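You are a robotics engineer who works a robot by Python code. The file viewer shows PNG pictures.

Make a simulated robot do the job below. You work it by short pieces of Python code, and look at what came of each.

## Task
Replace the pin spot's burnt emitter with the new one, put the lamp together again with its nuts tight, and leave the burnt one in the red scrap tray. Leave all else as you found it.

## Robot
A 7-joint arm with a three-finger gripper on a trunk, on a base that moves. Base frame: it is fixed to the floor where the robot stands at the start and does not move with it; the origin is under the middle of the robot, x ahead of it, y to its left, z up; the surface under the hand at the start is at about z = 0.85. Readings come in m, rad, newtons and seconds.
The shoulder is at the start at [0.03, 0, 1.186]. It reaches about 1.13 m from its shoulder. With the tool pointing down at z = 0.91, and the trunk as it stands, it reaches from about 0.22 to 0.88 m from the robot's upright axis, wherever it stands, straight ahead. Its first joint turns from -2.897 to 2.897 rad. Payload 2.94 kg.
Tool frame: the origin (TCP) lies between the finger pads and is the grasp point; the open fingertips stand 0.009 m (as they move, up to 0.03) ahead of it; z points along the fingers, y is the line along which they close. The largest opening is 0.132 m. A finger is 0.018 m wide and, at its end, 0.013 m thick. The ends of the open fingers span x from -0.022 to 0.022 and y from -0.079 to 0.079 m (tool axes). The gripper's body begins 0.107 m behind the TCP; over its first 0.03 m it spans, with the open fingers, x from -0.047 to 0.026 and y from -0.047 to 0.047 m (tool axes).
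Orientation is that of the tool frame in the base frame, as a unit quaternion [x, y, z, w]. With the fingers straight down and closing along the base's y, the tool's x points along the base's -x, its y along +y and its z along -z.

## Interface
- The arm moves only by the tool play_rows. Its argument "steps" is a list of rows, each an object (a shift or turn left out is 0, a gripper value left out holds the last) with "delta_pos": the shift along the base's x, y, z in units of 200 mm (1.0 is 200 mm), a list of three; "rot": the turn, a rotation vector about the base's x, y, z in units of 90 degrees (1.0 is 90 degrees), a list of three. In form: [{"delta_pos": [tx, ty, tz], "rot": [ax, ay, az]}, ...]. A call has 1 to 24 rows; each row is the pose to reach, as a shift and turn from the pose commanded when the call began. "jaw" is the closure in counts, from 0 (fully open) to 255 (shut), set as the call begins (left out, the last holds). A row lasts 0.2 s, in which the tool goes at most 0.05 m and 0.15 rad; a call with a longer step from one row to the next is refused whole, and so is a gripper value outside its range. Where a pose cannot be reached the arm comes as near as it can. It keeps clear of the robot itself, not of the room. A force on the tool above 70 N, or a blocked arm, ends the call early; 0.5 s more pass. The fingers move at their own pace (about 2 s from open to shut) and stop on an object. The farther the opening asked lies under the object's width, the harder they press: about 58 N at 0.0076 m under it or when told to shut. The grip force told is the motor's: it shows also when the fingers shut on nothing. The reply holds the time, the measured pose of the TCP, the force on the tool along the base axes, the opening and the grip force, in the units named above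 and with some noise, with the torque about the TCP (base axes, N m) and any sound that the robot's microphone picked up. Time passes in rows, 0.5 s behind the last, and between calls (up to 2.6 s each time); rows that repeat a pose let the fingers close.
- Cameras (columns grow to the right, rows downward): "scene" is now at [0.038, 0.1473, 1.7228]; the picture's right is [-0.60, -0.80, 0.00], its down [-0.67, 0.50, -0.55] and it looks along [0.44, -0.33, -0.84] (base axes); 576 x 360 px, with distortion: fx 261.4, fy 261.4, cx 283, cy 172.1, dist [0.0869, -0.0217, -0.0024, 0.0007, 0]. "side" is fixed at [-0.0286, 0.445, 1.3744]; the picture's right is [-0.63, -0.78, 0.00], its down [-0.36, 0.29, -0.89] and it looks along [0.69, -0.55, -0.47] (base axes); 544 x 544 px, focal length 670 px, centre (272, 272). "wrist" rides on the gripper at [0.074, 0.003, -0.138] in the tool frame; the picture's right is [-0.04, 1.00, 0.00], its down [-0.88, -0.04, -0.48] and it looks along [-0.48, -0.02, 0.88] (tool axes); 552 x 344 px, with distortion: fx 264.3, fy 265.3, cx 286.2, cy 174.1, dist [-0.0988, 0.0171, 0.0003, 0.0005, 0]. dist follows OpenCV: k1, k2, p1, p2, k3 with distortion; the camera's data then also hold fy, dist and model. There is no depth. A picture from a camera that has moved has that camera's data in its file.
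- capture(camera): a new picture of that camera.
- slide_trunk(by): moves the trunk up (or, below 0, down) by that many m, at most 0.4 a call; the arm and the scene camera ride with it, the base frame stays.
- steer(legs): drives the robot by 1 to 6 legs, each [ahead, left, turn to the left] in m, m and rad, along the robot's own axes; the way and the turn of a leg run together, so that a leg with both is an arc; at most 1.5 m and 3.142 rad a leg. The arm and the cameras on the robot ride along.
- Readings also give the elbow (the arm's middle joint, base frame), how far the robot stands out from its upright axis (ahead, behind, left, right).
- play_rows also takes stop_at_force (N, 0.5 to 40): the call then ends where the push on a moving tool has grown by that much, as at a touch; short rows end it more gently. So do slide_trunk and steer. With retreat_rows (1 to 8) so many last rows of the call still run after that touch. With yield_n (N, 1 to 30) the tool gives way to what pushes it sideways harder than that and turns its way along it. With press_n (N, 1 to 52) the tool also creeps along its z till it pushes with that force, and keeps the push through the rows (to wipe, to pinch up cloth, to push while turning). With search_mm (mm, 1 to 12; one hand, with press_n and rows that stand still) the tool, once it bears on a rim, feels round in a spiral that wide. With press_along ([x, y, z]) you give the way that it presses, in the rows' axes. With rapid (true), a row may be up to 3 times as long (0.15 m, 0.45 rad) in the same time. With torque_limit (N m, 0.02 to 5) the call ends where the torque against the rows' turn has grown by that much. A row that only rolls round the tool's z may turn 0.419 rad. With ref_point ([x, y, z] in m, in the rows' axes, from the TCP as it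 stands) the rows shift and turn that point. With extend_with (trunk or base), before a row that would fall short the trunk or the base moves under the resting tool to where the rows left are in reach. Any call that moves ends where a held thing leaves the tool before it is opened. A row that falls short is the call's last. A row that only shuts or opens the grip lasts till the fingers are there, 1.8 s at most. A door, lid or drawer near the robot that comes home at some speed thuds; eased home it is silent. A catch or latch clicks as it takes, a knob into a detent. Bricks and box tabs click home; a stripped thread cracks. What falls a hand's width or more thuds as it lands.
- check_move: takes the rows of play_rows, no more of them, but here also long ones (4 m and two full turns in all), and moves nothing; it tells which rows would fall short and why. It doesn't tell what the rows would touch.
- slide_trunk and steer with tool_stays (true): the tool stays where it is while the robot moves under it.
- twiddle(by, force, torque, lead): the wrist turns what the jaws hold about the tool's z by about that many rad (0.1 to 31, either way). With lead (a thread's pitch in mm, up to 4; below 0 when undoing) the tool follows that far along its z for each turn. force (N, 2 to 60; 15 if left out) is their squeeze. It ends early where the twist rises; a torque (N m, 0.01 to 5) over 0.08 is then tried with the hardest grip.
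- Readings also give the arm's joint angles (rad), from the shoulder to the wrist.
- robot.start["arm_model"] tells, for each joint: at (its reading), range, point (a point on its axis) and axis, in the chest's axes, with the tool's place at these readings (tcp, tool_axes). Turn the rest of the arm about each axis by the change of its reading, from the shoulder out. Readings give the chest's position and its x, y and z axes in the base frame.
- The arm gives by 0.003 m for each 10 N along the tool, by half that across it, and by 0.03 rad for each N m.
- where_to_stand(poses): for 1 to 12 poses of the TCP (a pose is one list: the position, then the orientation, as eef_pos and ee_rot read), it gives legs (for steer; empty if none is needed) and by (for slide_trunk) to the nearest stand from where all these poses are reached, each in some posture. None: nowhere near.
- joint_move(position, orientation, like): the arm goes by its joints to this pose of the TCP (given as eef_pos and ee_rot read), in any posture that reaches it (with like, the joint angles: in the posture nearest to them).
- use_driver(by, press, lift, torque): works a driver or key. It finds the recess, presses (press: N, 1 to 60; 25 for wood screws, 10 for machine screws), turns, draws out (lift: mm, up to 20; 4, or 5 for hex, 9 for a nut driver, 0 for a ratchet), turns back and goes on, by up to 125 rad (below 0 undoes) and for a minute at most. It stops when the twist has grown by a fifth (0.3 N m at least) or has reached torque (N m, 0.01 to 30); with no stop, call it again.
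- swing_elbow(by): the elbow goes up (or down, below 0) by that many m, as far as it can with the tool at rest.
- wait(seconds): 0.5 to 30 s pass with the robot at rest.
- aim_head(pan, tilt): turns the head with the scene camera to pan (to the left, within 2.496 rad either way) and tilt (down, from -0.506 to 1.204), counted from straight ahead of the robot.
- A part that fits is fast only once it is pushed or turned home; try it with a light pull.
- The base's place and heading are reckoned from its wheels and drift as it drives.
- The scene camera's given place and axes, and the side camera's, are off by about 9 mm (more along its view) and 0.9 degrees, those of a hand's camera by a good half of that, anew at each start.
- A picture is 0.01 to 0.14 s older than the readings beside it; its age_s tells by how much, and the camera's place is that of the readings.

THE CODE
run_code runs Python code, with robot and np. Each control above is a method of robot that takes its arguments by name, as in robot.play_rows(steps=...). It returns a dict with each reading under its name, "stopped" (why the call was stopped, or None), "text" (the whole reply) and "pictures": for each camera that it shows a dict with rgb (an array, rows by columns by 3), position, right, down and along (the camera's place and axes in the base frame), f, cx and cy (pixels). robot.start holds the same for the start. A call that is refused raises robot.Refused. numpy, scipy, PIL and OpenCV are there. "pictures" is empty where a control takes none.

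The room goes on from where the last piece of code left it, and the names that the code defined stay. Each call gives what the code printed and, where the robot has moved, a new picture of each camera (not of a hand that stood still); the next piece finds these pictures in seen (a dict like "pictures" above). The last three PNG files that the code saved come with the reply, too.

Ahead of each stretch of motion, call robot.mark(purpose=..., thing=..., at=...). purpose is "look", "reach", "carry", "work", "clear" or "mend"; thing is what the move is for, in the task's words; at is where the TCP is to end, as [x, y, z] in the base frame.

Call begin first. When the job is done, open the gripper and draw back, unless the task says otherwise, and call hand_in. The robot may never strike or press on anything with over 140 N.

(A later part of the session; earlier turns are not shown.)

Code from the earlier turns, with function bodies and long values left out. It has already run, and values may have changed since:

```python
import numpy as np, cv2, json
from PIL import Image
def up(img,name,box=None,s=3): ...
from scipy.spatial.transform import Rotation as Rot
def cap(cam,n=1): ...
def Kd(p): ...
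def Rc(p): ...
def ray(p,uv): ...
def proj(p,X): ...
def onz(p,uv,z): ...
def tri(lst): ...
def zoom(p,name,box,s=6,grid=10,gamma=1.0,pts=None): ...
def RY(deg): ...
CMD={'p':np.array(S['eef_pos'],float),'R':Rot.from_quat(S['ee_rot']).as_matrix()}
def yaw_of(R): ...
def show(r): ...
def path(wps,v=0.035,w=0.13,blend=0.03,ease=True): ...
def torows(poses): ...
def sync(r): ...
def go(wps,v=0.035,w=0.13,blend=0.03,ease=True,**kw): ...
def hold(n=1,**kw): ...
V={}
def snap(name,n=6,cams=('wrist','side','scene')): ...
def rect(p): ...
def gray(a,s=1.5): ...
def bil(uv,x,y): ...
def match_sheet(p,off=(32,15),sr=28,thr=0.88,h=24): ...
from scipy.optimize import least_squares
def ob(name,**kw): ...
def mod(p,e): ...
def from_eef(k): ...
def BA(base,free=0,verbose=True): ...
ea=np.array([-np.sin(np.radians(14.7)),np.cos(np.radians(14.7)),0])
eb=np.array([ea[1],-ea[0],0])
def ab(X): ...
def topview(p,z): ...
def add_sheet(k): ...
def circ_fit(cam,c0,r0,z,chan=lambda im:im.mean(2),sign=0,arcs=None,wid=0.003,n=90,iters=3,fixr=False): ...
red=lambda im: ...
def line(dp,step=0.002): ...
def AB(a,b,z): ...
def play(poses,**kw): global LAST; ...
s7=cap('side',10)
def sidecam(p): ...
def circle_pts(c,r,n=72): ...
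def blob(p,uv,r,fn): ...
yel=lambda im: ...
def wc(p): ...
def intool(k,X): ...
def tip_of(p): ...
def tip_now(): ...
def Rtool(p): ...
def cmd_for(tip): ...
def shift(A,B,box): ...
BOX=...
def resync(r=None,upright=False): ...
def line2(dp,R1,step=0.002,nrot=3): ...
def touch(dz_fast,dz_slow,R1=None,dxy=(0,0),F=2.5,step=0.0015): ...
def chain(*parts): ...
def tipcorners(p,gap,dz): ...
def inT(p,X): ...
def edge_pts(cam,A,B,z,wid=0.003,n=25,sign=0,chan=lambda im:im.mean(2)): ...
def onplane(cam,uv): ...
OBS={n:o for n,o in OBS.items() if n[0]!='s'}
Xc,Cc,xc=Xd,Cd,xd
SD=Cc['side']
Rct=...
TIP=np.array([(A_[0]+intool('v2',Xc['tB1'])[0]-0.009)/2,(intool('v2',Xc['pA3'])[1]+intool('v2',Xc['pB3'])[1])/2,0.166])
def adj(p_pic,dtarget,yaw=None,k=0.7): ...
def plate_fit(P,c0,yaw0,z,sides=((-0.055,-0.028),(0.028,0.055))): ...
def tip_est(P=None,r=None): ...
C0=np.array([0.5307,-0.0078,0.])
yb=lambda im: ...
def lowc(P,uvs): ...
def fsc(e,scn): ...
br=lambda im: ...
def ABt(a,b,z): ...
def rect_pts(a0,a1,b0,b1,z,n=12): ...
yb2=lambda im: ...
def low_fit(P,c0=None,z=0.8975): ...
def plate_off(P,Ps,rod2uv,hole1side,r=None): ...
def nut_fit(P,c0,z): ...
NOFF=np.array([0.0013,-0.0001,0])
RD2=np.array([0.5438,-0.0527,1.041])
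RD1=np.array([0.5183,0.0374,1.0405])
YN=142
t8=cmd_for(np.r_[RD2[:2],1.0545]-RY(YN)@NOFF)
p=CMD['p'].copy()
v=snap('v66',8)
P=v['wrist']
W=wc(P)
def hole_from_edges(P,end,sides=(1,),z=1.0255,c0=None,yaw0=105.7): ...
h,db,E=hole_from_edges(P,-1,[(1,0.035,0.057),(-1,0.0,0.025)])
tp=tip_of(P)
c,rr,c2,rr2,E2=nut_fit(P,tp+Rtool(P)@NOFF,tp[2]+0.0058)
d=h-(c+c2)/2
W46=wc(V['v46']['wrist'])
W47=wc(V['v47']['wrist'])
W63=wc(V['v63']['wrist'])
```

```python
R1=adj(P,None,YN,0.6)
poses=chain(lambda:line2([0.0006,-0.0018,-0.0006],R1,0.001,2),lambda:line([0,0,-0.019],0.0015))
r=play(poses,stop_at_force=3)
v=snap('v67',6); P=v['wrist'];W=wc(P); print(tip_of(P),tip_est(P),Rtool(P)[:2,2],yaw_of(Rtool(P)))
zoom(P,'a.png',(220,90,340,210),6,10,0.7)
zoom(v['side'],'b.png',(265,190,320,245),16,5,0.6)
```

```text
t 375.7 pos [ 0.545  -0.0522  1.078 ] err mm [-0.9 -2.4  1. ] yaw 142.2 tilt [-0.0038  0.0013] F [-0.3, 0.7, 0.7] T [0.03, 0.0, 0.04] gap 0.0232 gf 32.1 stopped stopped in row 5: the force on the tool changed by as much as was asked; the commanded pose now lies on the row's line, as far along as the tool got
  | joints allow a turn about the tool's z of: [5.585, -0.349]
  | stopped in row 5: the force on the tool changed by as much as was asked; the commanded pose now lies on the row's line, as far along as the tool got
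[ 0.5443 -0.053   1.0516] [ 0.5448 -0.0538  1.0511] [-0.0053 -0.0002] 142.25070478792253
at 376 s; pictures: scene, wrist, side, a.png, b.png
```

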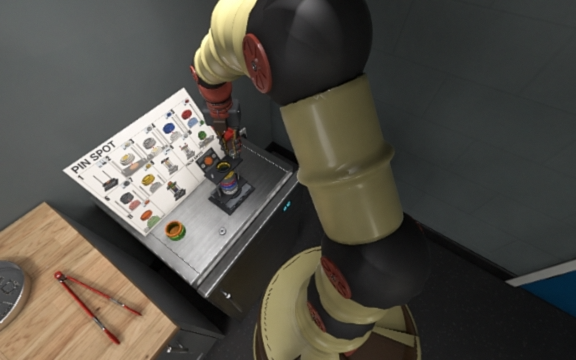

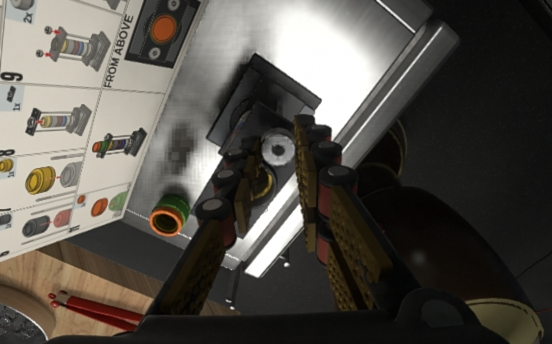

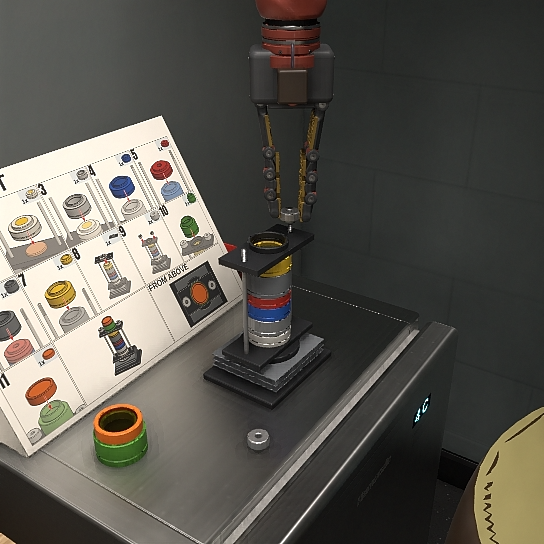

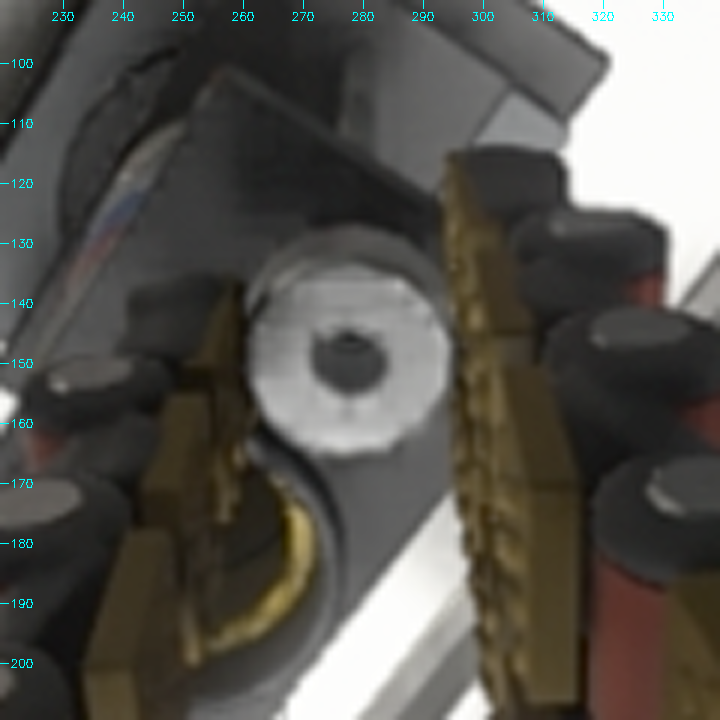

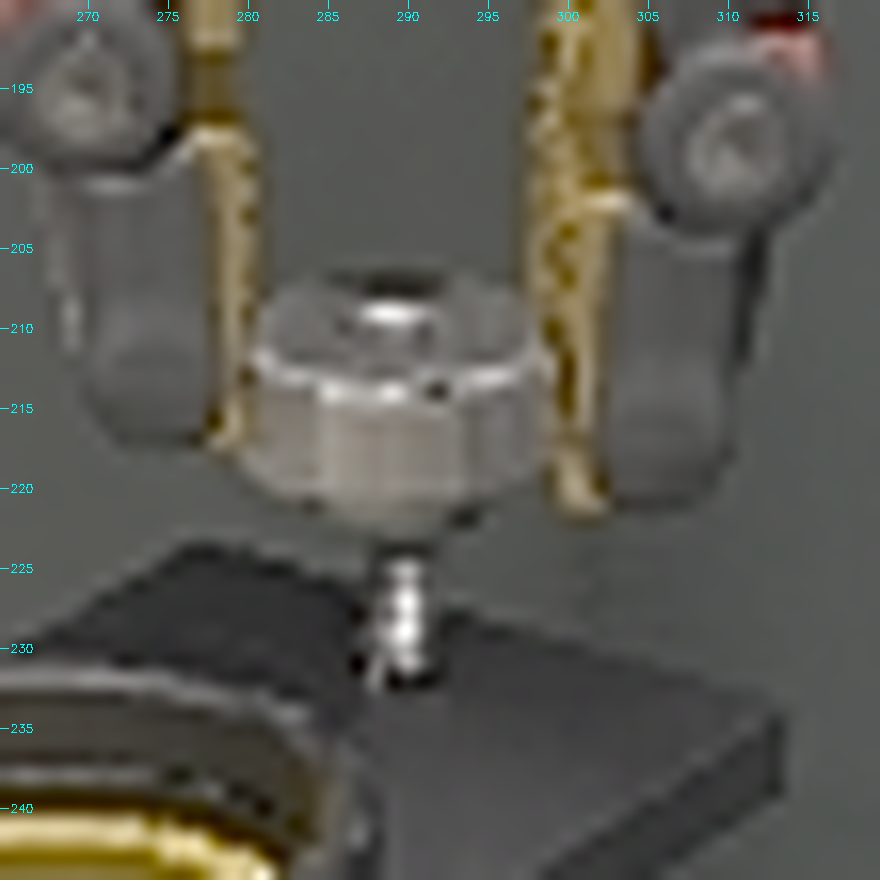

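```python
def refine(P,extra=()):
    W=wc(P); m=match_sheet(W,off=(0,0),sr=14,thr=0.93); ids=[i for i in m if 's%d'%i in Xc]
    X=np.array([Xc['s%d'%i] for i in ids]+[x for x,_ in extra]); U=np.array([m[i][0] for i in ids]+[u for _,u in extra]); sg=np.r_[np.full(len(ids),0.08),np.full(len(extra),0.4)]
    s=least_squares(lambda e:np.r_[((proj(mod(W,e),X)-U)/sg[:,None]).ravel(),e[:3]/0.0008,e[3:]/0.002],np.zeros(6),x_scale=1e-3,loss='soft_l1')
    return mod(W,s.x),len(ids),s.x*1e3
for k,uv in (('v19',(277.7,147.8)),('v24',(270.7,74.1)),('v25',(276.2,80.7)),('v27',(271.3,80.3)),('v32',(272.6,79.2)),('v61',(272.9,74.8)),('v62',(273.0,81.3))):
    Wr,n,e=refine(V[k]['wrist']); print(k,n,onz(Wr,uv,1.041),tri([(Wr,uv),(SD,(289.8,220.8))])[0])
for k,suv,dz in (('v20',(289.8,214),0.0025),('v66',(288.6,208.3),0.004),('v67',(289.1,210),0.004)):
    Pk=V[k]['wrist'];Wr,n,e=refine(Pk); tp=Wr['position']+Rc(Wr).T@Rct@TIP
    c,rr,e_,_=circ_fit(Wr,tp,0.0042,tp[2]+dz,sign=+1,wid=0.002); c2=circ_fit(Wr,c,0.0112,tp[2]+dz,sign=-1,wid=0.0015,fixr=True)[0]
    print(k,n,np.round(e,1),'tip',tp,'nut',c,c2,tri([(Wr,proj(Wr,c)[0]),(SD,suv)])[0])
```

```text
v19 10 [ 0.5436 -0.0527  1.041 ] [ 0.5436 -0.0529  1.0413]
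v24 18 [ 0.544  -0.0531  1.041 ] [ 0.5439 -0.0532  1.0412]
v25 16 [ 0.5437 -0.0533  1.041 ] [ 0.5438 -0.0533  1.0411]
v27 18 [ 0.5439 -0.0531  1.041 ] [ 0.5438 -0.0532  1.0412]
v32 18 [ 0.544  -0.0529  1.041 ] [ 0.5439 -0.0531  1.0412]
v61 20 [ 0.5437 -0.0529  1.041 ] [ 0.5437 -0.0531  1.0413]
v62 15 [ 0.5439 -0.0531  1.041 ] [ 0.5439 -0.0532  1.0412]
v20 12 [-0.3  0.4 -1.2 -1.4  0.2  1. ] tip [ 0.5431 -0.0533  1.0487] nut [ 0.5436 -0.0532  1.0512] [ 0.5436 -0.0531  1.0512] [ 0.5434 -0.053   1.0504]
v66 14 [-0.5  0.  -0.3 -0.9 -0.9 -1.3] tip [ 0.5432 -0.0518  1.0553] nut [ 0.5438 -0.052   1.0593] [ 0.544  -0.0518  1.0593] [ 0.5437 -0.0515  1.0583]
v67 14 [ 0.2  0.  -1.  -0.5  0.5 -1.4] tip [ 0.5447 -0.0534  1.0525] nut [ 0.5451 -0.0536  1.0565] [ 0.5454 -0.0535  1.0565] [ 0.5448 -0.0531  1.0552]
at 376 s; pictures: none, as the robot has not moved
```

```python
RD2=np.array([0.5438,-0.0531,1.041])
robot.mark(purpose='work',thing='far nut',at=[0.5437,-0.052,1.066])
ps=line([-0.0013,0.0001,0],0.0005); ps+=[ps[-1]]*7
keepxy=ps[-1][0].copy()
r=play(ps,press_n=2.5)
CMD['p'][:2]=keepxy[:2]
v=snap('v68',6); P=v['wrist']
def nut_state(k,dz=0.004):
    Pk=V[k]['wrist'];Wr,n,e=refine(Pk); tp=Wr['position']+Rc(Wr).T@Rct@TIP
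    c,rr,e_,_=circ_fit(Wr,tp,0.0042,tp[2]+dz,sign=+1,wid=0.002)
    print(k,n,'tip',tp,'nut',c,'lean',(Rc(Wr).T@Rct)[:2,2]); return tp,c,Wr
nut_state('v68')
zoom(P,'a.png',(220,90,340,210),5,10,0.7)
zoom(v['side'],'b.png',(265,190,320,245),14,5,0.6)
```

```text
t 378.0 pos [ 0.5444 -0.0516  1.0778] err mm [-1.5 -1.2  1. ] yaw 142.2 tilt [-0.0038  0.0013] F [-0.1, 1.1, 0.6] T [0.0, 0.0, 0.01] gap 0.0232 gf 32.1 stopped None
  | mean force: [-0.22, 0.94, 2.15]
  | joints allow a turn about the tool's z of: [5.585, -0.349]
v68 12 tip [ 0.5437 -0.0536  1.0506] nut [ 0.5444 -0.0538  1.0546] lean [-0.0046 -0.    ]
at 378 s; pictures: scene, wrist, side, a.png, b.png
```

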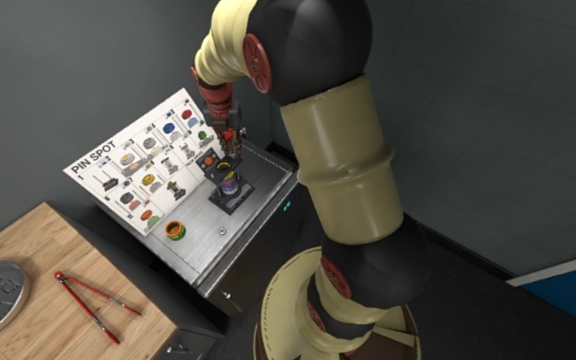

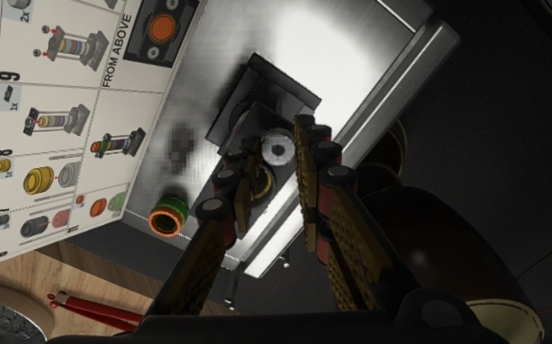

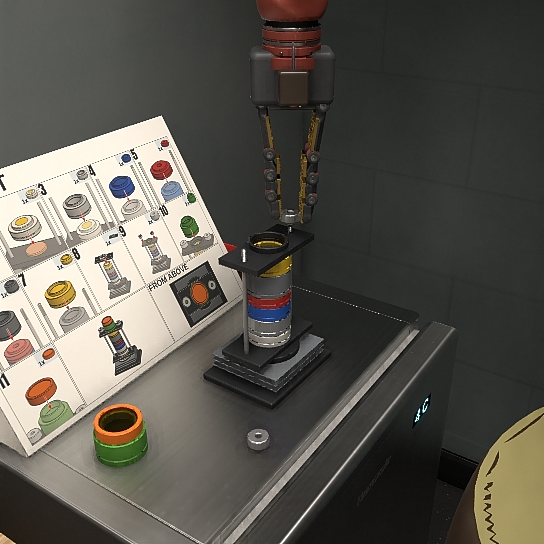

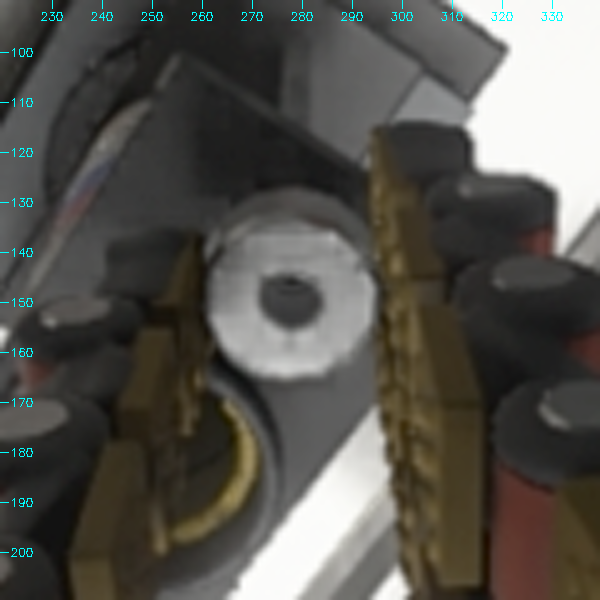

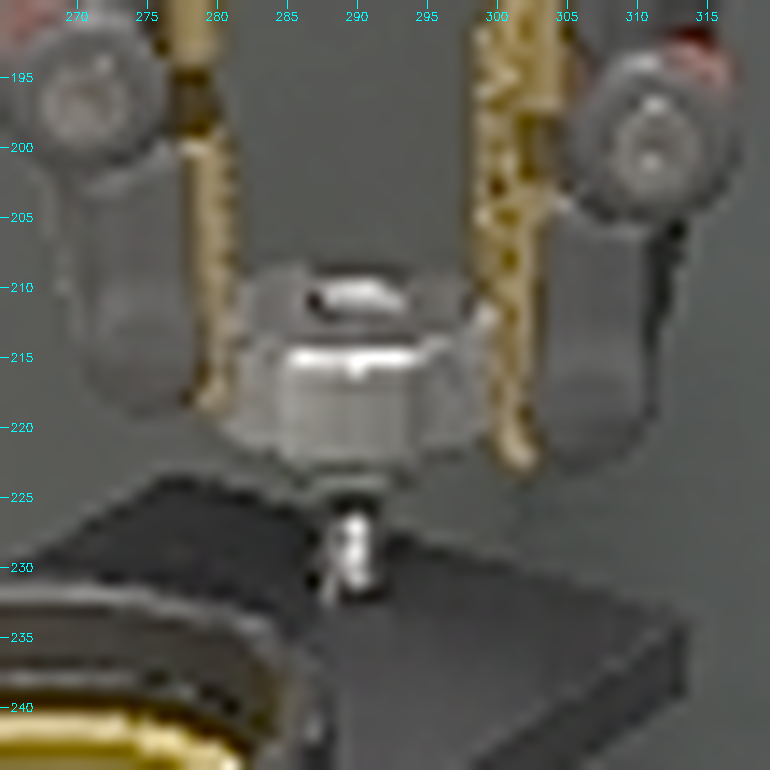

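```python
ps=line([-0.0004,0.0008,0],0.0005); ps+=[ps[-1]]*9
keepxy=ps[-1][0].copy()
r=play(ps,press_n=4)
CMD['p'][:2]=keepxy[:2]
v=snap('v69',6); P=v['wrist']
nut_state('v69')
zoom(P,'a.png',(220,90,340,210),5,10,0.7)
zoom(v['side'],'b.png',(265,190,320,245),14,5,0.6)
```

```text
t 380.3 pos [ 0.5439 -0.0513  1.069 ] err mm [-1.5 -1.2  1. ] yaw 142.2 tilt [-0.0013 -0.0038] F [-1.1, 0.1, 3.1] T [-0.02, 0.01, -0.01] gap 0.0232 gf 32.3 stopped None
  | mean force: [-0.23, -0.46, 2.28]
  | joints allow a turn about the tool's z of: [5.585, -0.349]
v69 12 tip [ 0.5432 -0.0532  1.0424] nut [ 0.5442 -0.0535  1.0464] lean [-0.002  -0.0011]
at 380 s; pictures: scene, wrist, side, a.png, b.png
```

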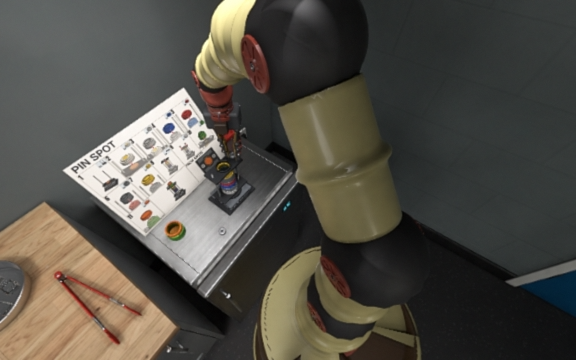

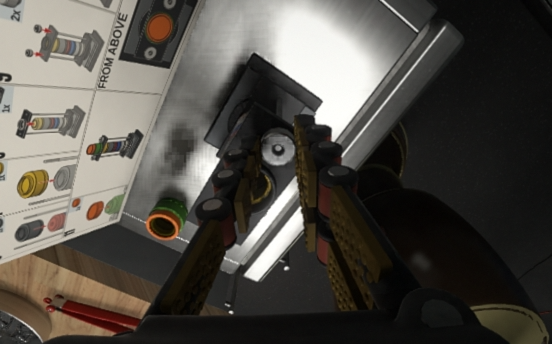

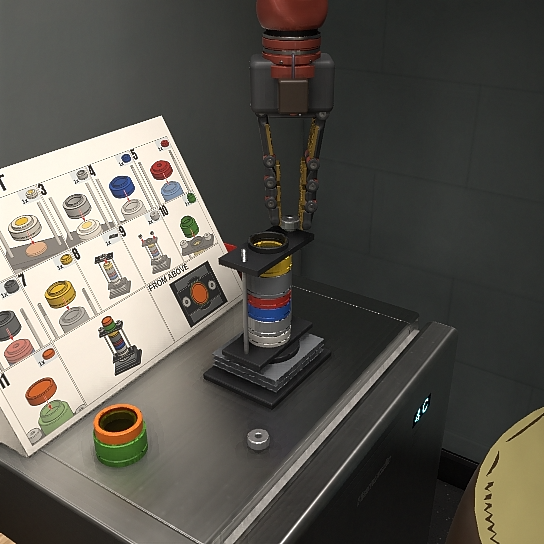

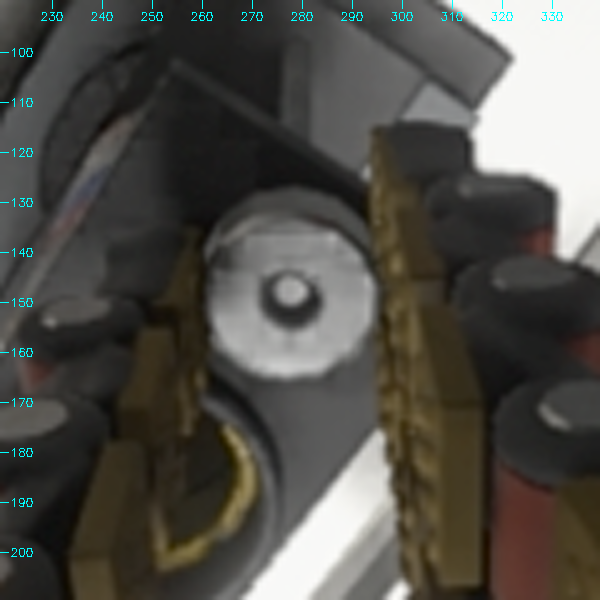

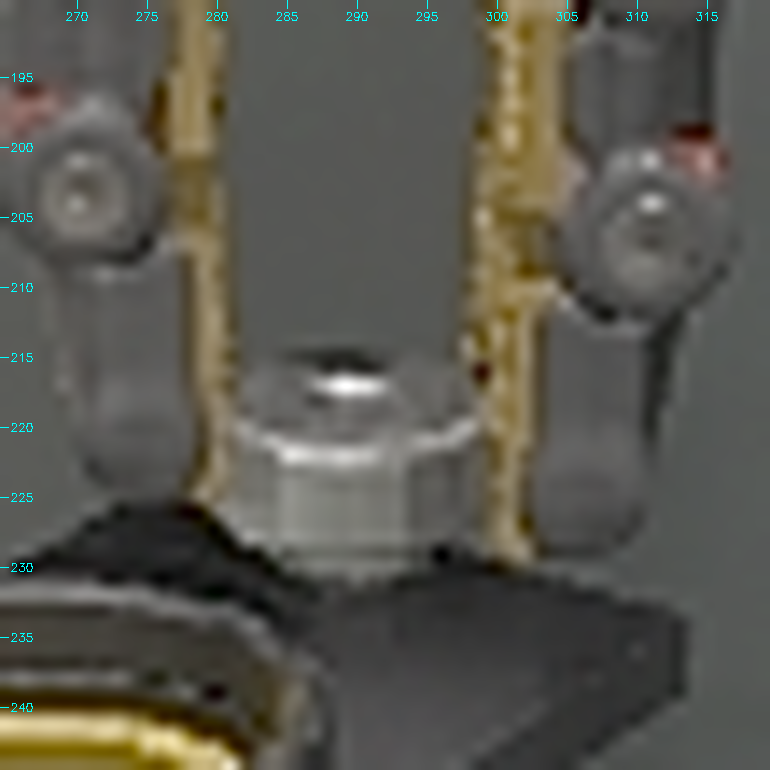

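```python
r=robot.twiddle(by=18.8,force=15,torque=0.07,lead=1.0); LAST=r; show(r); print(r['joint angles'])
v=snap('v70',8); P=v['wrist']; nut_state('v70'); print(tip_est(P))
for n in ('base','baseR','baseL'): print(n,shift(V['v57']['side'],v['side'],BOX[n]))
zoom(P,'a.png',(220,90,340,210),5,10,0.7)
Image.fromarray(np.hstack([zoom(s7,None,(270,205,320,245),14,5,0.6),zoom(v['side'],None,(270,205,320,245),14,5,0.6)])).save('b.png')
```

```text
t 438.8 pos [ 0.5456 -0.0517  1.0665] err mm [ 1.4 -2.8 -1.5] yaw -35.3 tilt [ 0.0066 -0.0189] F [0.5, 0.0, 0.3] T [0.05, 0.02, -0.01] gap 0.0348 gf 0.3 stopped None
  | mean force: [-0.14, -0.15, -0.16]
  | fingers rolled: 18.797
  | strokes: 7
[0.093, 0.056, 0.522, 1.702, -0.024, 0.852, 0.539]
v70 10 tip [ 0.5452 -0.0535  1.0388] nut [ 0.5428 -0.0525  1.0428] lean [ 0.0071 -0.0204]
[ 0.5453 -0.0534  1.0392]
base (array([-0.0624,  0.0009]), 0.14)
baseR (array([-0.2513,  0.3172]), 0.36)
baseL (array([-0.1152,  0.0025]), 0.09)
at 439 s; pictures: scene, wrist, side, a.png, b.png
```

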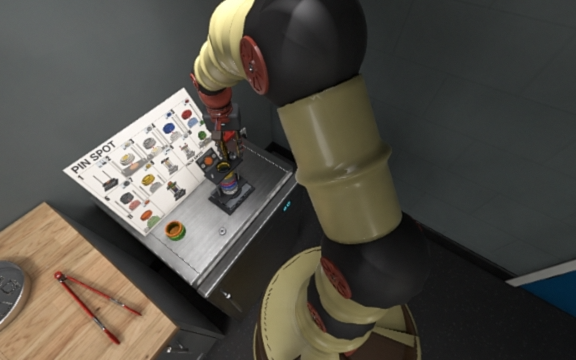

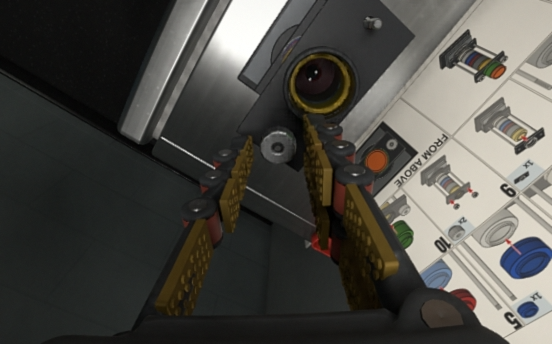

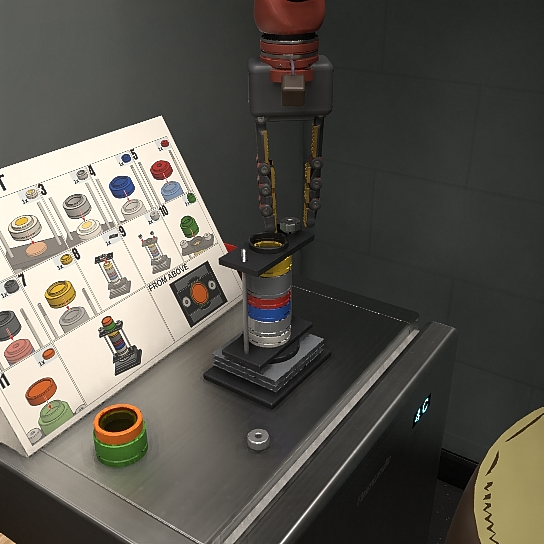

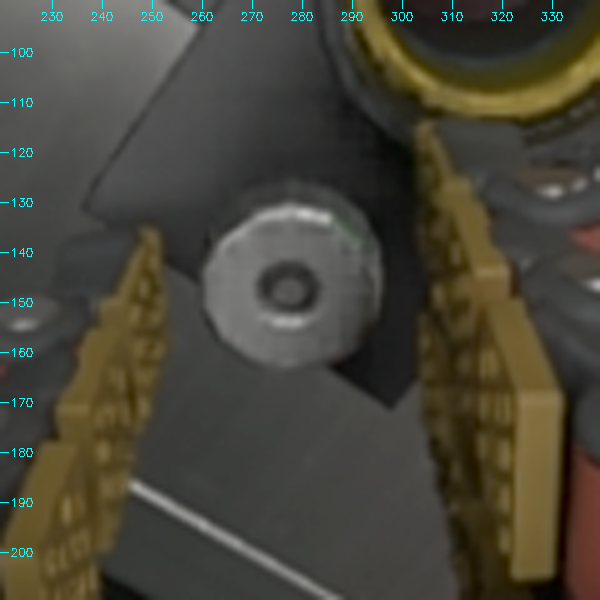

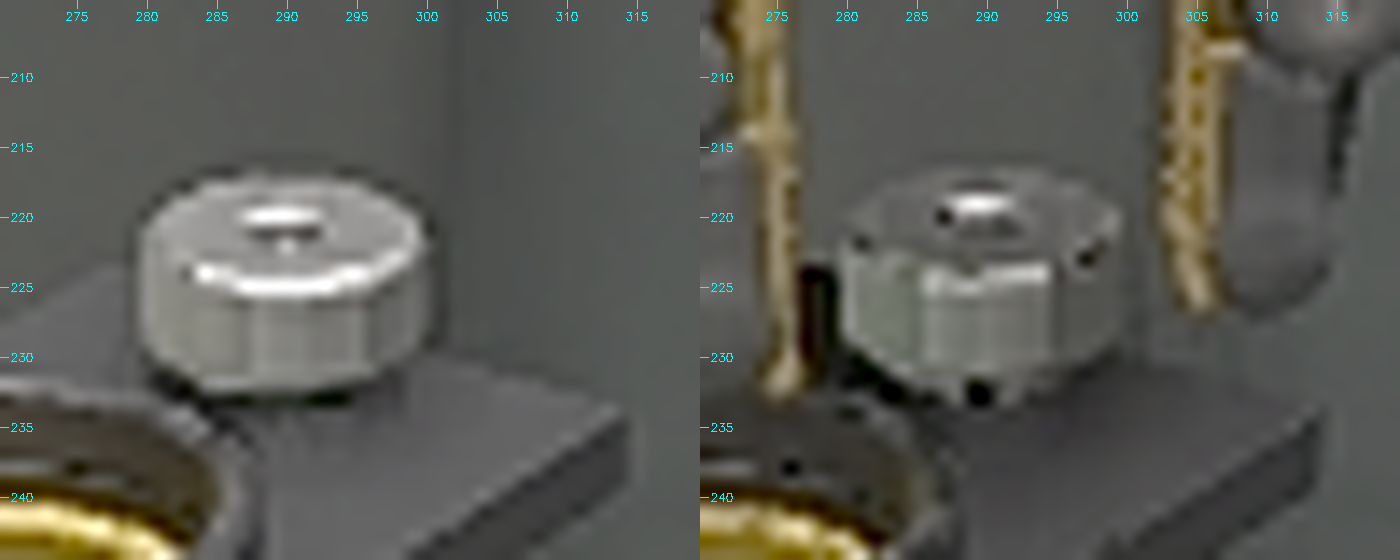

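```python
r=robot.twiddle(by=3.0,force=15,torque=0.07,lead=0.6); LAST=r; show(r); print(r['joint angles'])
v=snap('v71',8); P=v['wrist']; nut_state('v71'); print(tip_est(P))
for n in ('base','baseL','plateFL'): print(n,shift(V['v22']['side'] if n=='plateFL' else V['v57']['side'],v['side'],BOX[n]),shift(s7,v['side'],BOX[n]))
Image.fromarray(np.vstack([zoom(s7,None,(210,205,325,280),9,5,0.6),zoom(v['side'],None,(210,205,325,280),9,5,0.6)])).save('b.png')
```

```text
t 455.3 pos [ 0.5422 -0.0509  1.0666] err mm [-2.  -2.  -1.4] yaw -87.7 tilt [-0.0039 -0.0156] F [-1.1, -0.3, -0.3] T [0.0, 0.01, -0.01] gap 0.0348 gf 0.7 stopped None
  | mean force: [0.37, -0.29, -0.38]
  | fingers rolled: 3.002
  | strokes: 3
[0.094, 0.056, 0.524, 1.696, -0.019, 0.864, 1.45]
v71 5 tip [ 0.5437 -0.0539  1.0398] nut [ 0.5436 -0.0519  1.0438] lean [-0.0027 -0.0152]
[ 0.5427 -0.0534  1.0398]
base (array([-0.0454, -0.0088]), 0.11) (array([-0.2953, -0.0211]), 0.21)
baseL (array([-0.1504, -0.0166]), 0.1) (array([-0.2192, -0.0586]), 0.08)
plateFL (array([-0.4828, -0.2845]), 0.73) (array([-0.193 , -0.1517]), 0.3)
at 455 s; pictures: scene, wrist, side, b.png
```

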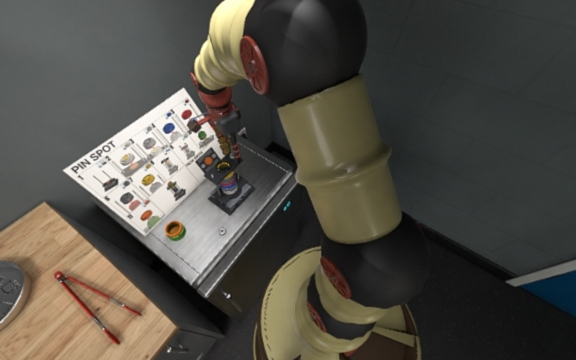

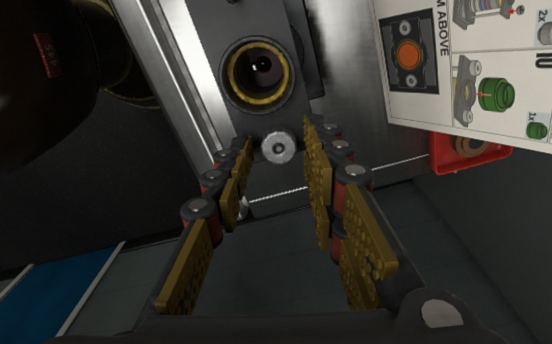

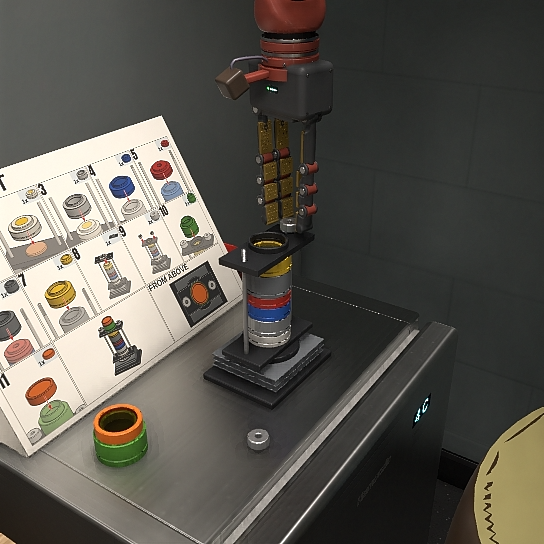

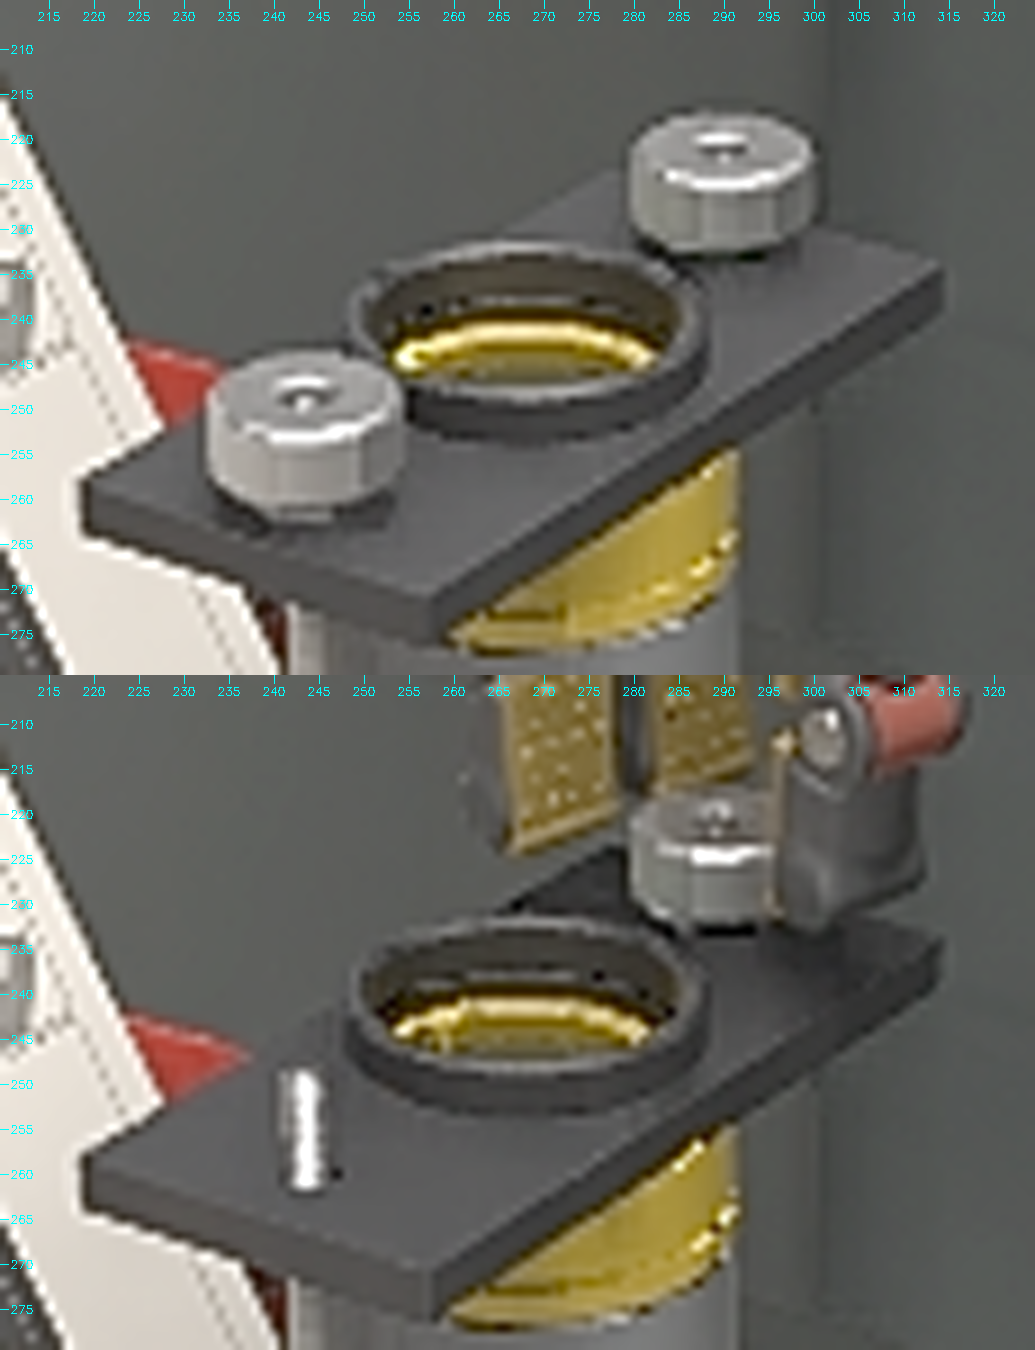

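```python
resync()
T1=np.array([0.4230,0.0938,0.864])
t9=cmd_for([T1[0],T1[1],0.8585])
robot.mark(purpose='reach',thing='near nut',at=[float(x) for x in t9])
p=CMD['p'].copy()
r=go([(p+[0,0,0.025],RY(-85)),(np.r_[p[:2],1.105],RY(-75)),(np.r_[t9[:2],1.105],RY(0)),(np.r_[t9[:2],1.02],RY(15)),(t9+[0,0,0.026],None)],v=0.04,w=0.14,blend=0.03)
v=snap('v72'); P=v['wrist']; print(tip_of(P),tip_est(P),Rtool(P)[:2,2])
c,rr,c2,rr2,E=nut_fit(P,T1,0.864); print(c,rr,c2,rr2,inT(P,c))
zoom(P,'a.png',(220,80,340,200),6,10,0.7,E)
print(shift(s7,v['side'],BOX['nut2']))
```

```text
t 459.3 pos [0.4252 0.0962 0.914 ] err mm [-0.4 -1.6  3.5] yaw 15.1 tilt [-0.001   0.0079] F [0.7, 0.5, 0.5] T [-0.03, 0.03, 0.01] gap 0.0348 gf 0.3 stopped None
  | joints allow a turn about the tool's z of: [2.967, -2.967]
[0.4251 0.0948 0.8866] [0.4252 0.0943 0.8866] [0.0028 0.0054]
[0.4225 0.0935 0.864 ] 0.004026815663287328 [0.423  0.0939 0.8635] 0.01192333969436675 [ 0.003  -0.0007  0.0226]
(array([ 2.575 , -0.8739]), 0.75)
at 459 s; pictures: scene, wrist, side, a.png
```

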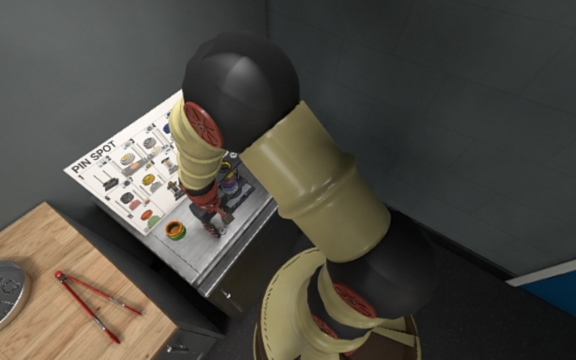

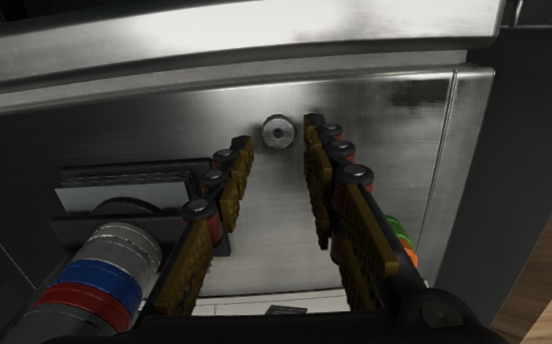

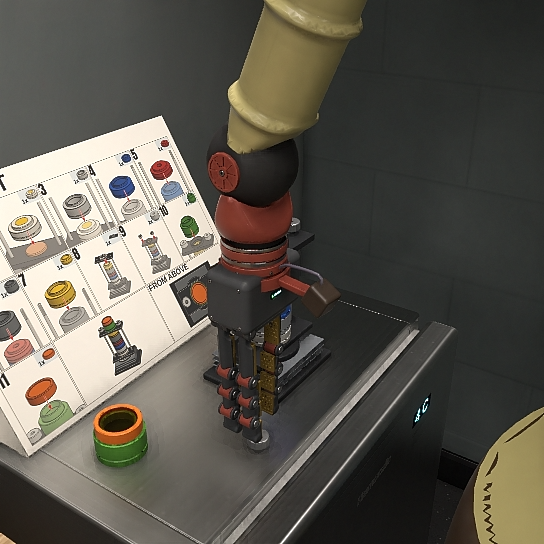

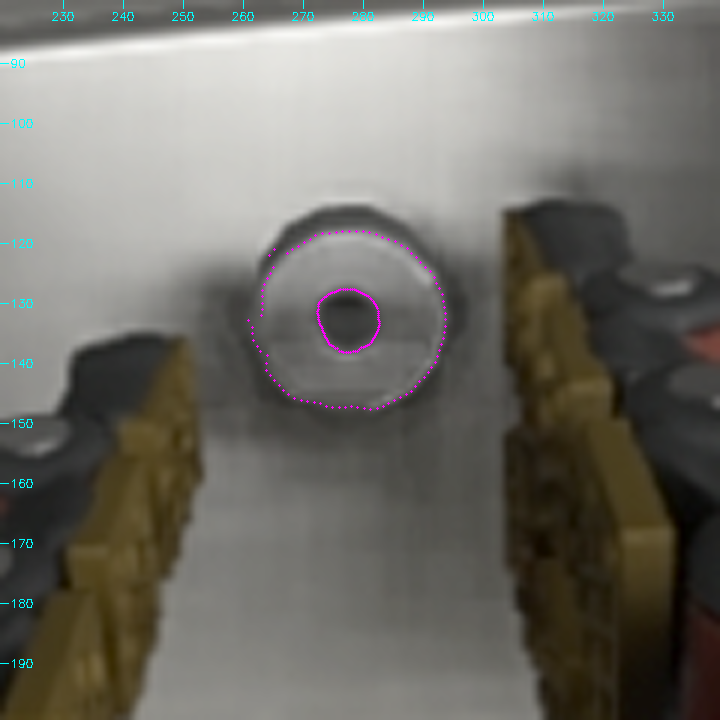

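```python
te=tip_est(P); d=(c+c2)/2-tip_of(P)
r=go([(CMD['p']+[d[0],d[1],0.8586-te[2]],adj(P,None,15.0,0.6))],v=0.01)
v=snap('v73',4,('wrist',)); P=v['wrist']; print(tip_of(P),tip_est(P),Rtool(P)[:2,2])
c,rr,c2,rr2,E=nut_fit(P,c,0.864); d=inT(P,c); print(c,rr,c2,rr2,d)
if abs(d[1])<0.002 and abs(d[0])<0.002 and 0.8565<tip_est(P)[2]<0.8605:
    r=hold(3,jaw=220)
    v=snap('v74'); P=v['wrist']; print(tip_of(P),tip_est(P))
    c,rr,c2,rr2,E=nut_fit(P,c,0.864); print(c,rr,c2,rr2,inT(P,c))
zoom(P,'a.png',(220,90,340,210),5,10,0.7,E)
ims_=[]
for k in ('v17','v18','v70','v24','v32','v62'):
    Wr,n,e=refine(V[k]['wrist']); uv=proj(Wr,RD1)[0]; x,y=int(uv[0]),int(uv[1]); y0=max(y-12,0)
    ims_.append(zoom(V[k]['wrist'],None,(x-12,y0,x+12,y0+24),11,5,0.6,proj(Wr,np.vstack([RD1,circle_pts(RD1,0.002,16)]))))
Image.fromarray(np.vstack([np.hstack(ims_[:3]),np.hstack(ims_[3:])])).save('b.png')
```

```text
t 460.8 pos [0.4219 0.0945 0.8852] err mm [-1.4 -2.2  2.7] yaw 15.1 tilt [-0.0028  0.0057] F [-0.2, 0.1, 0.2] T [0.0, 0.0, -0.02] gap 0.0348 gf 0.1 stopped None
  | joints allow a turn about the tool's z of: [2.967, -2.967]
[0.4216 0.0933 0.858 ] [0.4218 0.0926 0.8579] [-0.0011  0.0043]
[0.4225 0.0934 0.864 ] 0.004118971448376983 [0.4225 0.0934 0.8635] 0.012368258954035493 [-0.001  -0.0001 -0.006 ]
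t 462.6 pos [0.4234 0.0941 0.8848] err mm [ 0.1 -2.6  2.3] yaw 15.1 tilt [-0.0045  0.0034] F [0.8, -0.6, -0.3] T [0.01, 0.0, -0.01] gap 0.0229 gf 32.5 stopped None
  | mean force: [0.01, -0.1, -0.02]
  | joints allow a turn about the tool's z of: [2.967, -2.967]
[0.4232 0.0936 0.8569] [0.4234 0.0926 0.8572]
[0.4233 0.0938 0.864 ] 0.0038186672620170396 [0.4235 0.0938 0.8635] 0.011867167377073776 [-0.0002  0.0002 -0.0071]
at 463 s; pictures: scene, wrist, side, a.png, b.png
```

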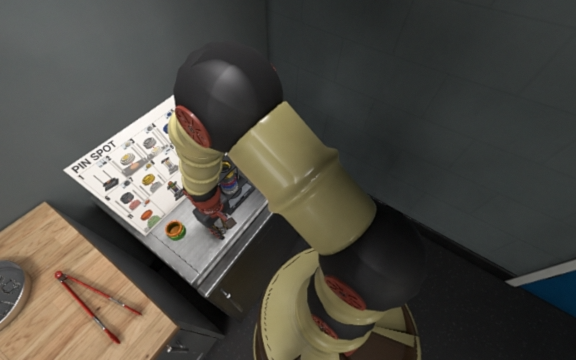

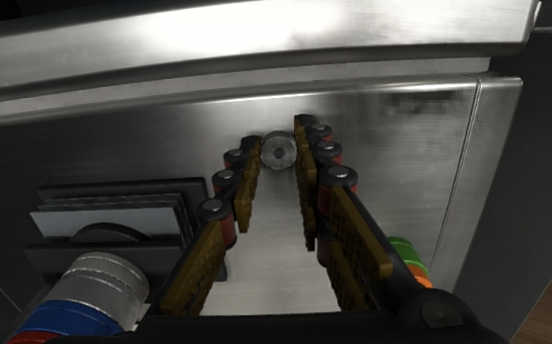

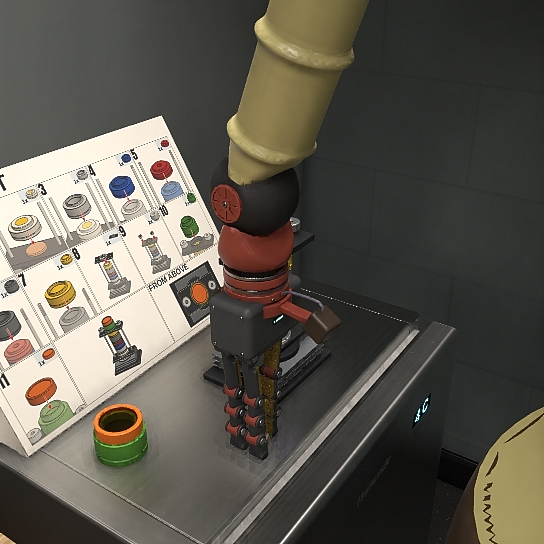

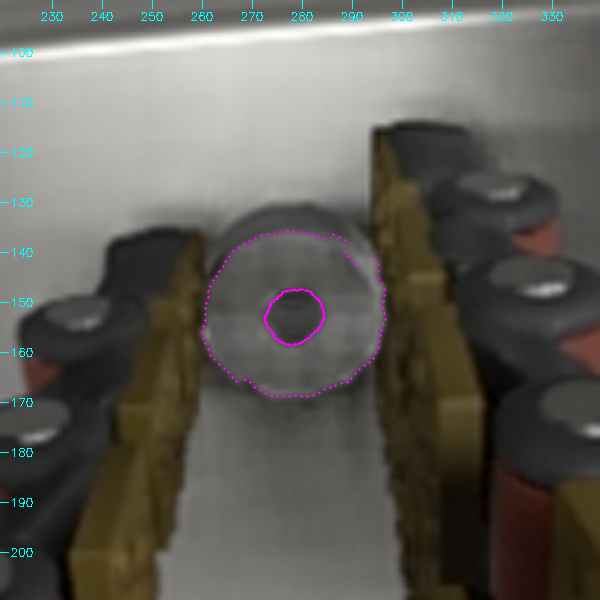

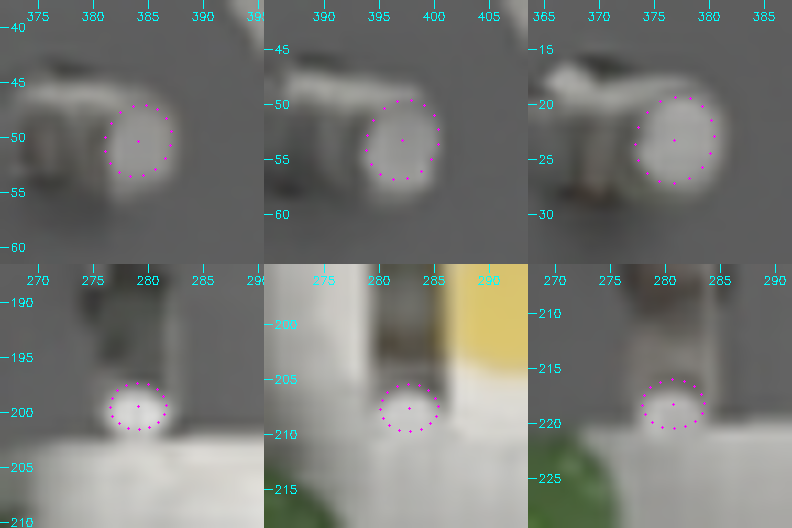

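```python
RD1=np.array([0.5183,0.0375,1.041])
t10=cmd_for(np.r_[RD1[:2],1.0505])-[0.001,0.001,0]
robot.mark(purpose='carry',thing='near nut',at=[float(x) for x in t10-[0,0,0.012]])
p=CMD['p'].copy()
def turn(deg): return Rot.from_euler('z',deg,degrees=True).as_matrix()@CMD['R']
r=go([(np.r_[p[:2],0.99],None),(np.r_[p[:2],1.108],turn(45)),(np.r_[t10[:2],1.108],turn(YN-15)),(t10,None)],v=0.04,w=0.14,blend=0.03)
v=snap('v75',8); P=v['wrist']; print(tip_of(P),tip_est(P),yaw_of(Rtool(P)))
tp,c,Wr=nut_state('v75',0.0067); print('miss mm',(c-RD1)[:2]*1e3,proj(SD,c),proj(SD,np.r_[RD1[:2],c[2]]))
zoom(P,'a.png',(220,90,340,210),5,10,0.7)
zoom(v['side'],'b.png',(218,215,273,270),14,5,0.6)
```

```text
t 467.5 pos [0.5187 0.0388 1.0779] err mm [-1.2 -1.7  1.4] yaw 142.2 tilt [-0.0026 -0.0076] F [-0.5, -0.2, -0.5] T [-0.04, 0.03, 0.03] gap 0.0229 gf 32.8 stopped None
  | joints allow a turn about the tool's z of: [5.411, -0.524]
[0.5181 0.0365 1.0507] [0.5185 0.0364 1.0506] 142.17614880576784
v75 7 tip [0.5183 0.0366 1.0508] nut [0.5181 0.037  1.0575] lean [-0.0017 -0.0065]
miss mm [-0.1635 -0.4771] [[243.3382 234.8137]] [[242.9095 234.8798]]
at 468 s; pictures: scene, wrist, side, a.png, b.png
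```

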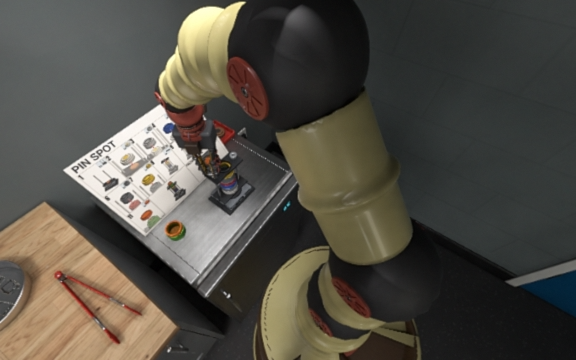

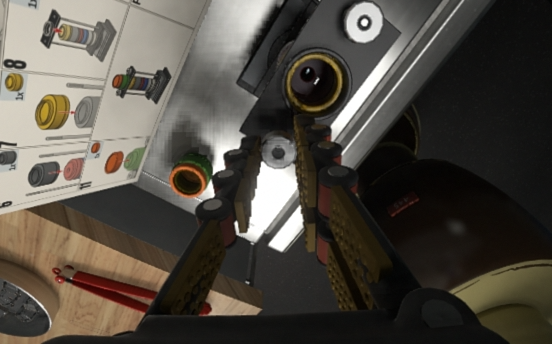

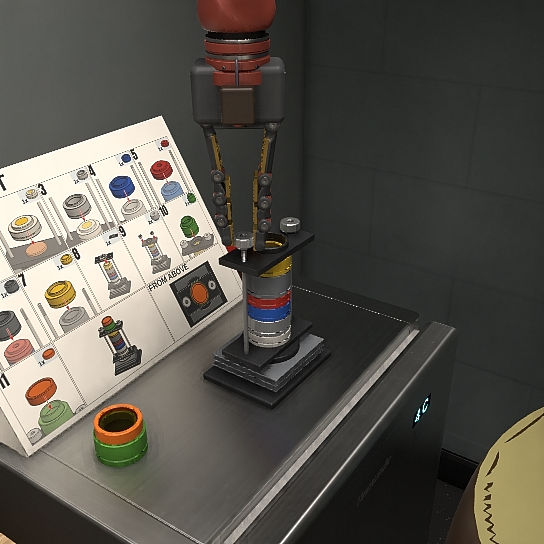

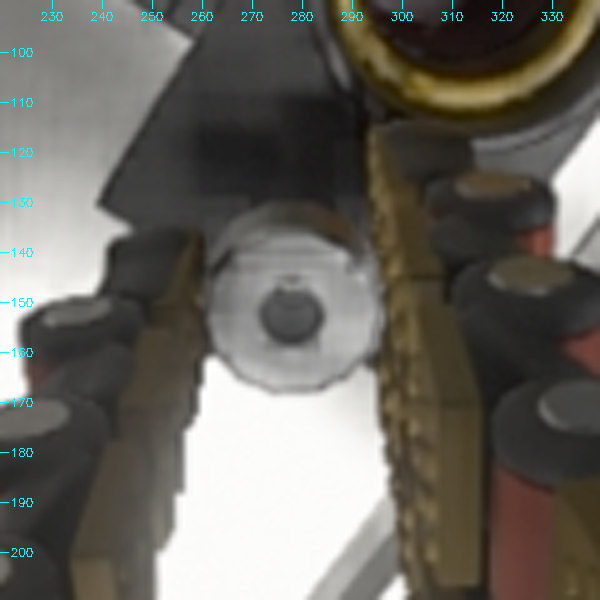

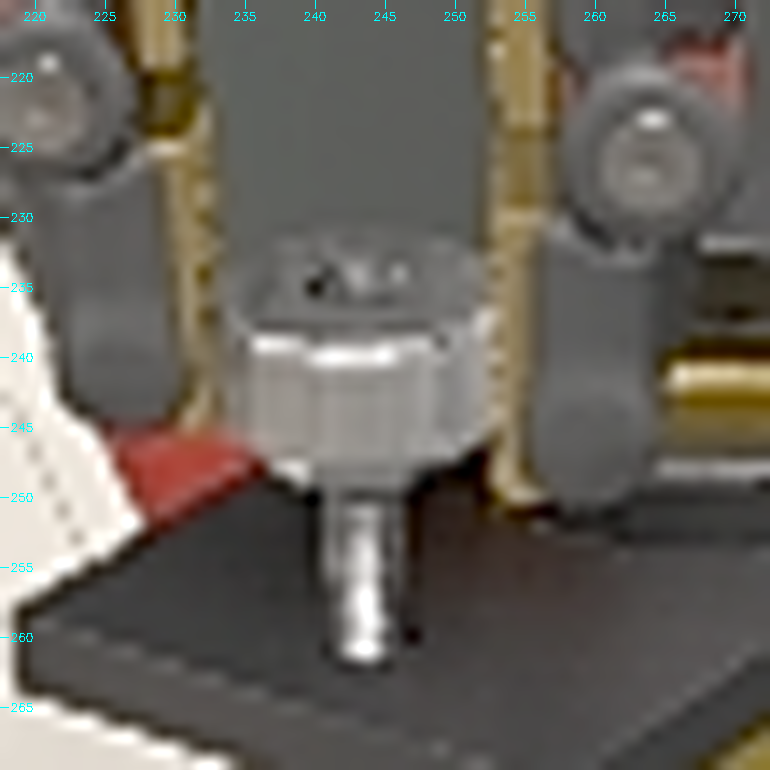

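```python
snap('v76')
tp,c,Wr=nut_state('v76',0.0067)
print('miss mm',(c[:2]-RD1[:2])*1e3, RD1)
Image.fromarray(V['v76']['wrist']['rgb'].astype(np.uint8)).resize((1104,688),Image.BICUBIC).save('w.png')
zoom(V['v76']['side'],'s.png',(190,150,350,320),s=5)
```

```text
v76 7 tip [0.5183 0.0366 1.0508] nut [0.5181 0.037  1.0575] lean [-0.0017 -0.0065]
miss mm [-0.1611 -0.4732] [0.5183 0.0375 1.041 ]
at 468 s; pictures: w.png, s.png
```

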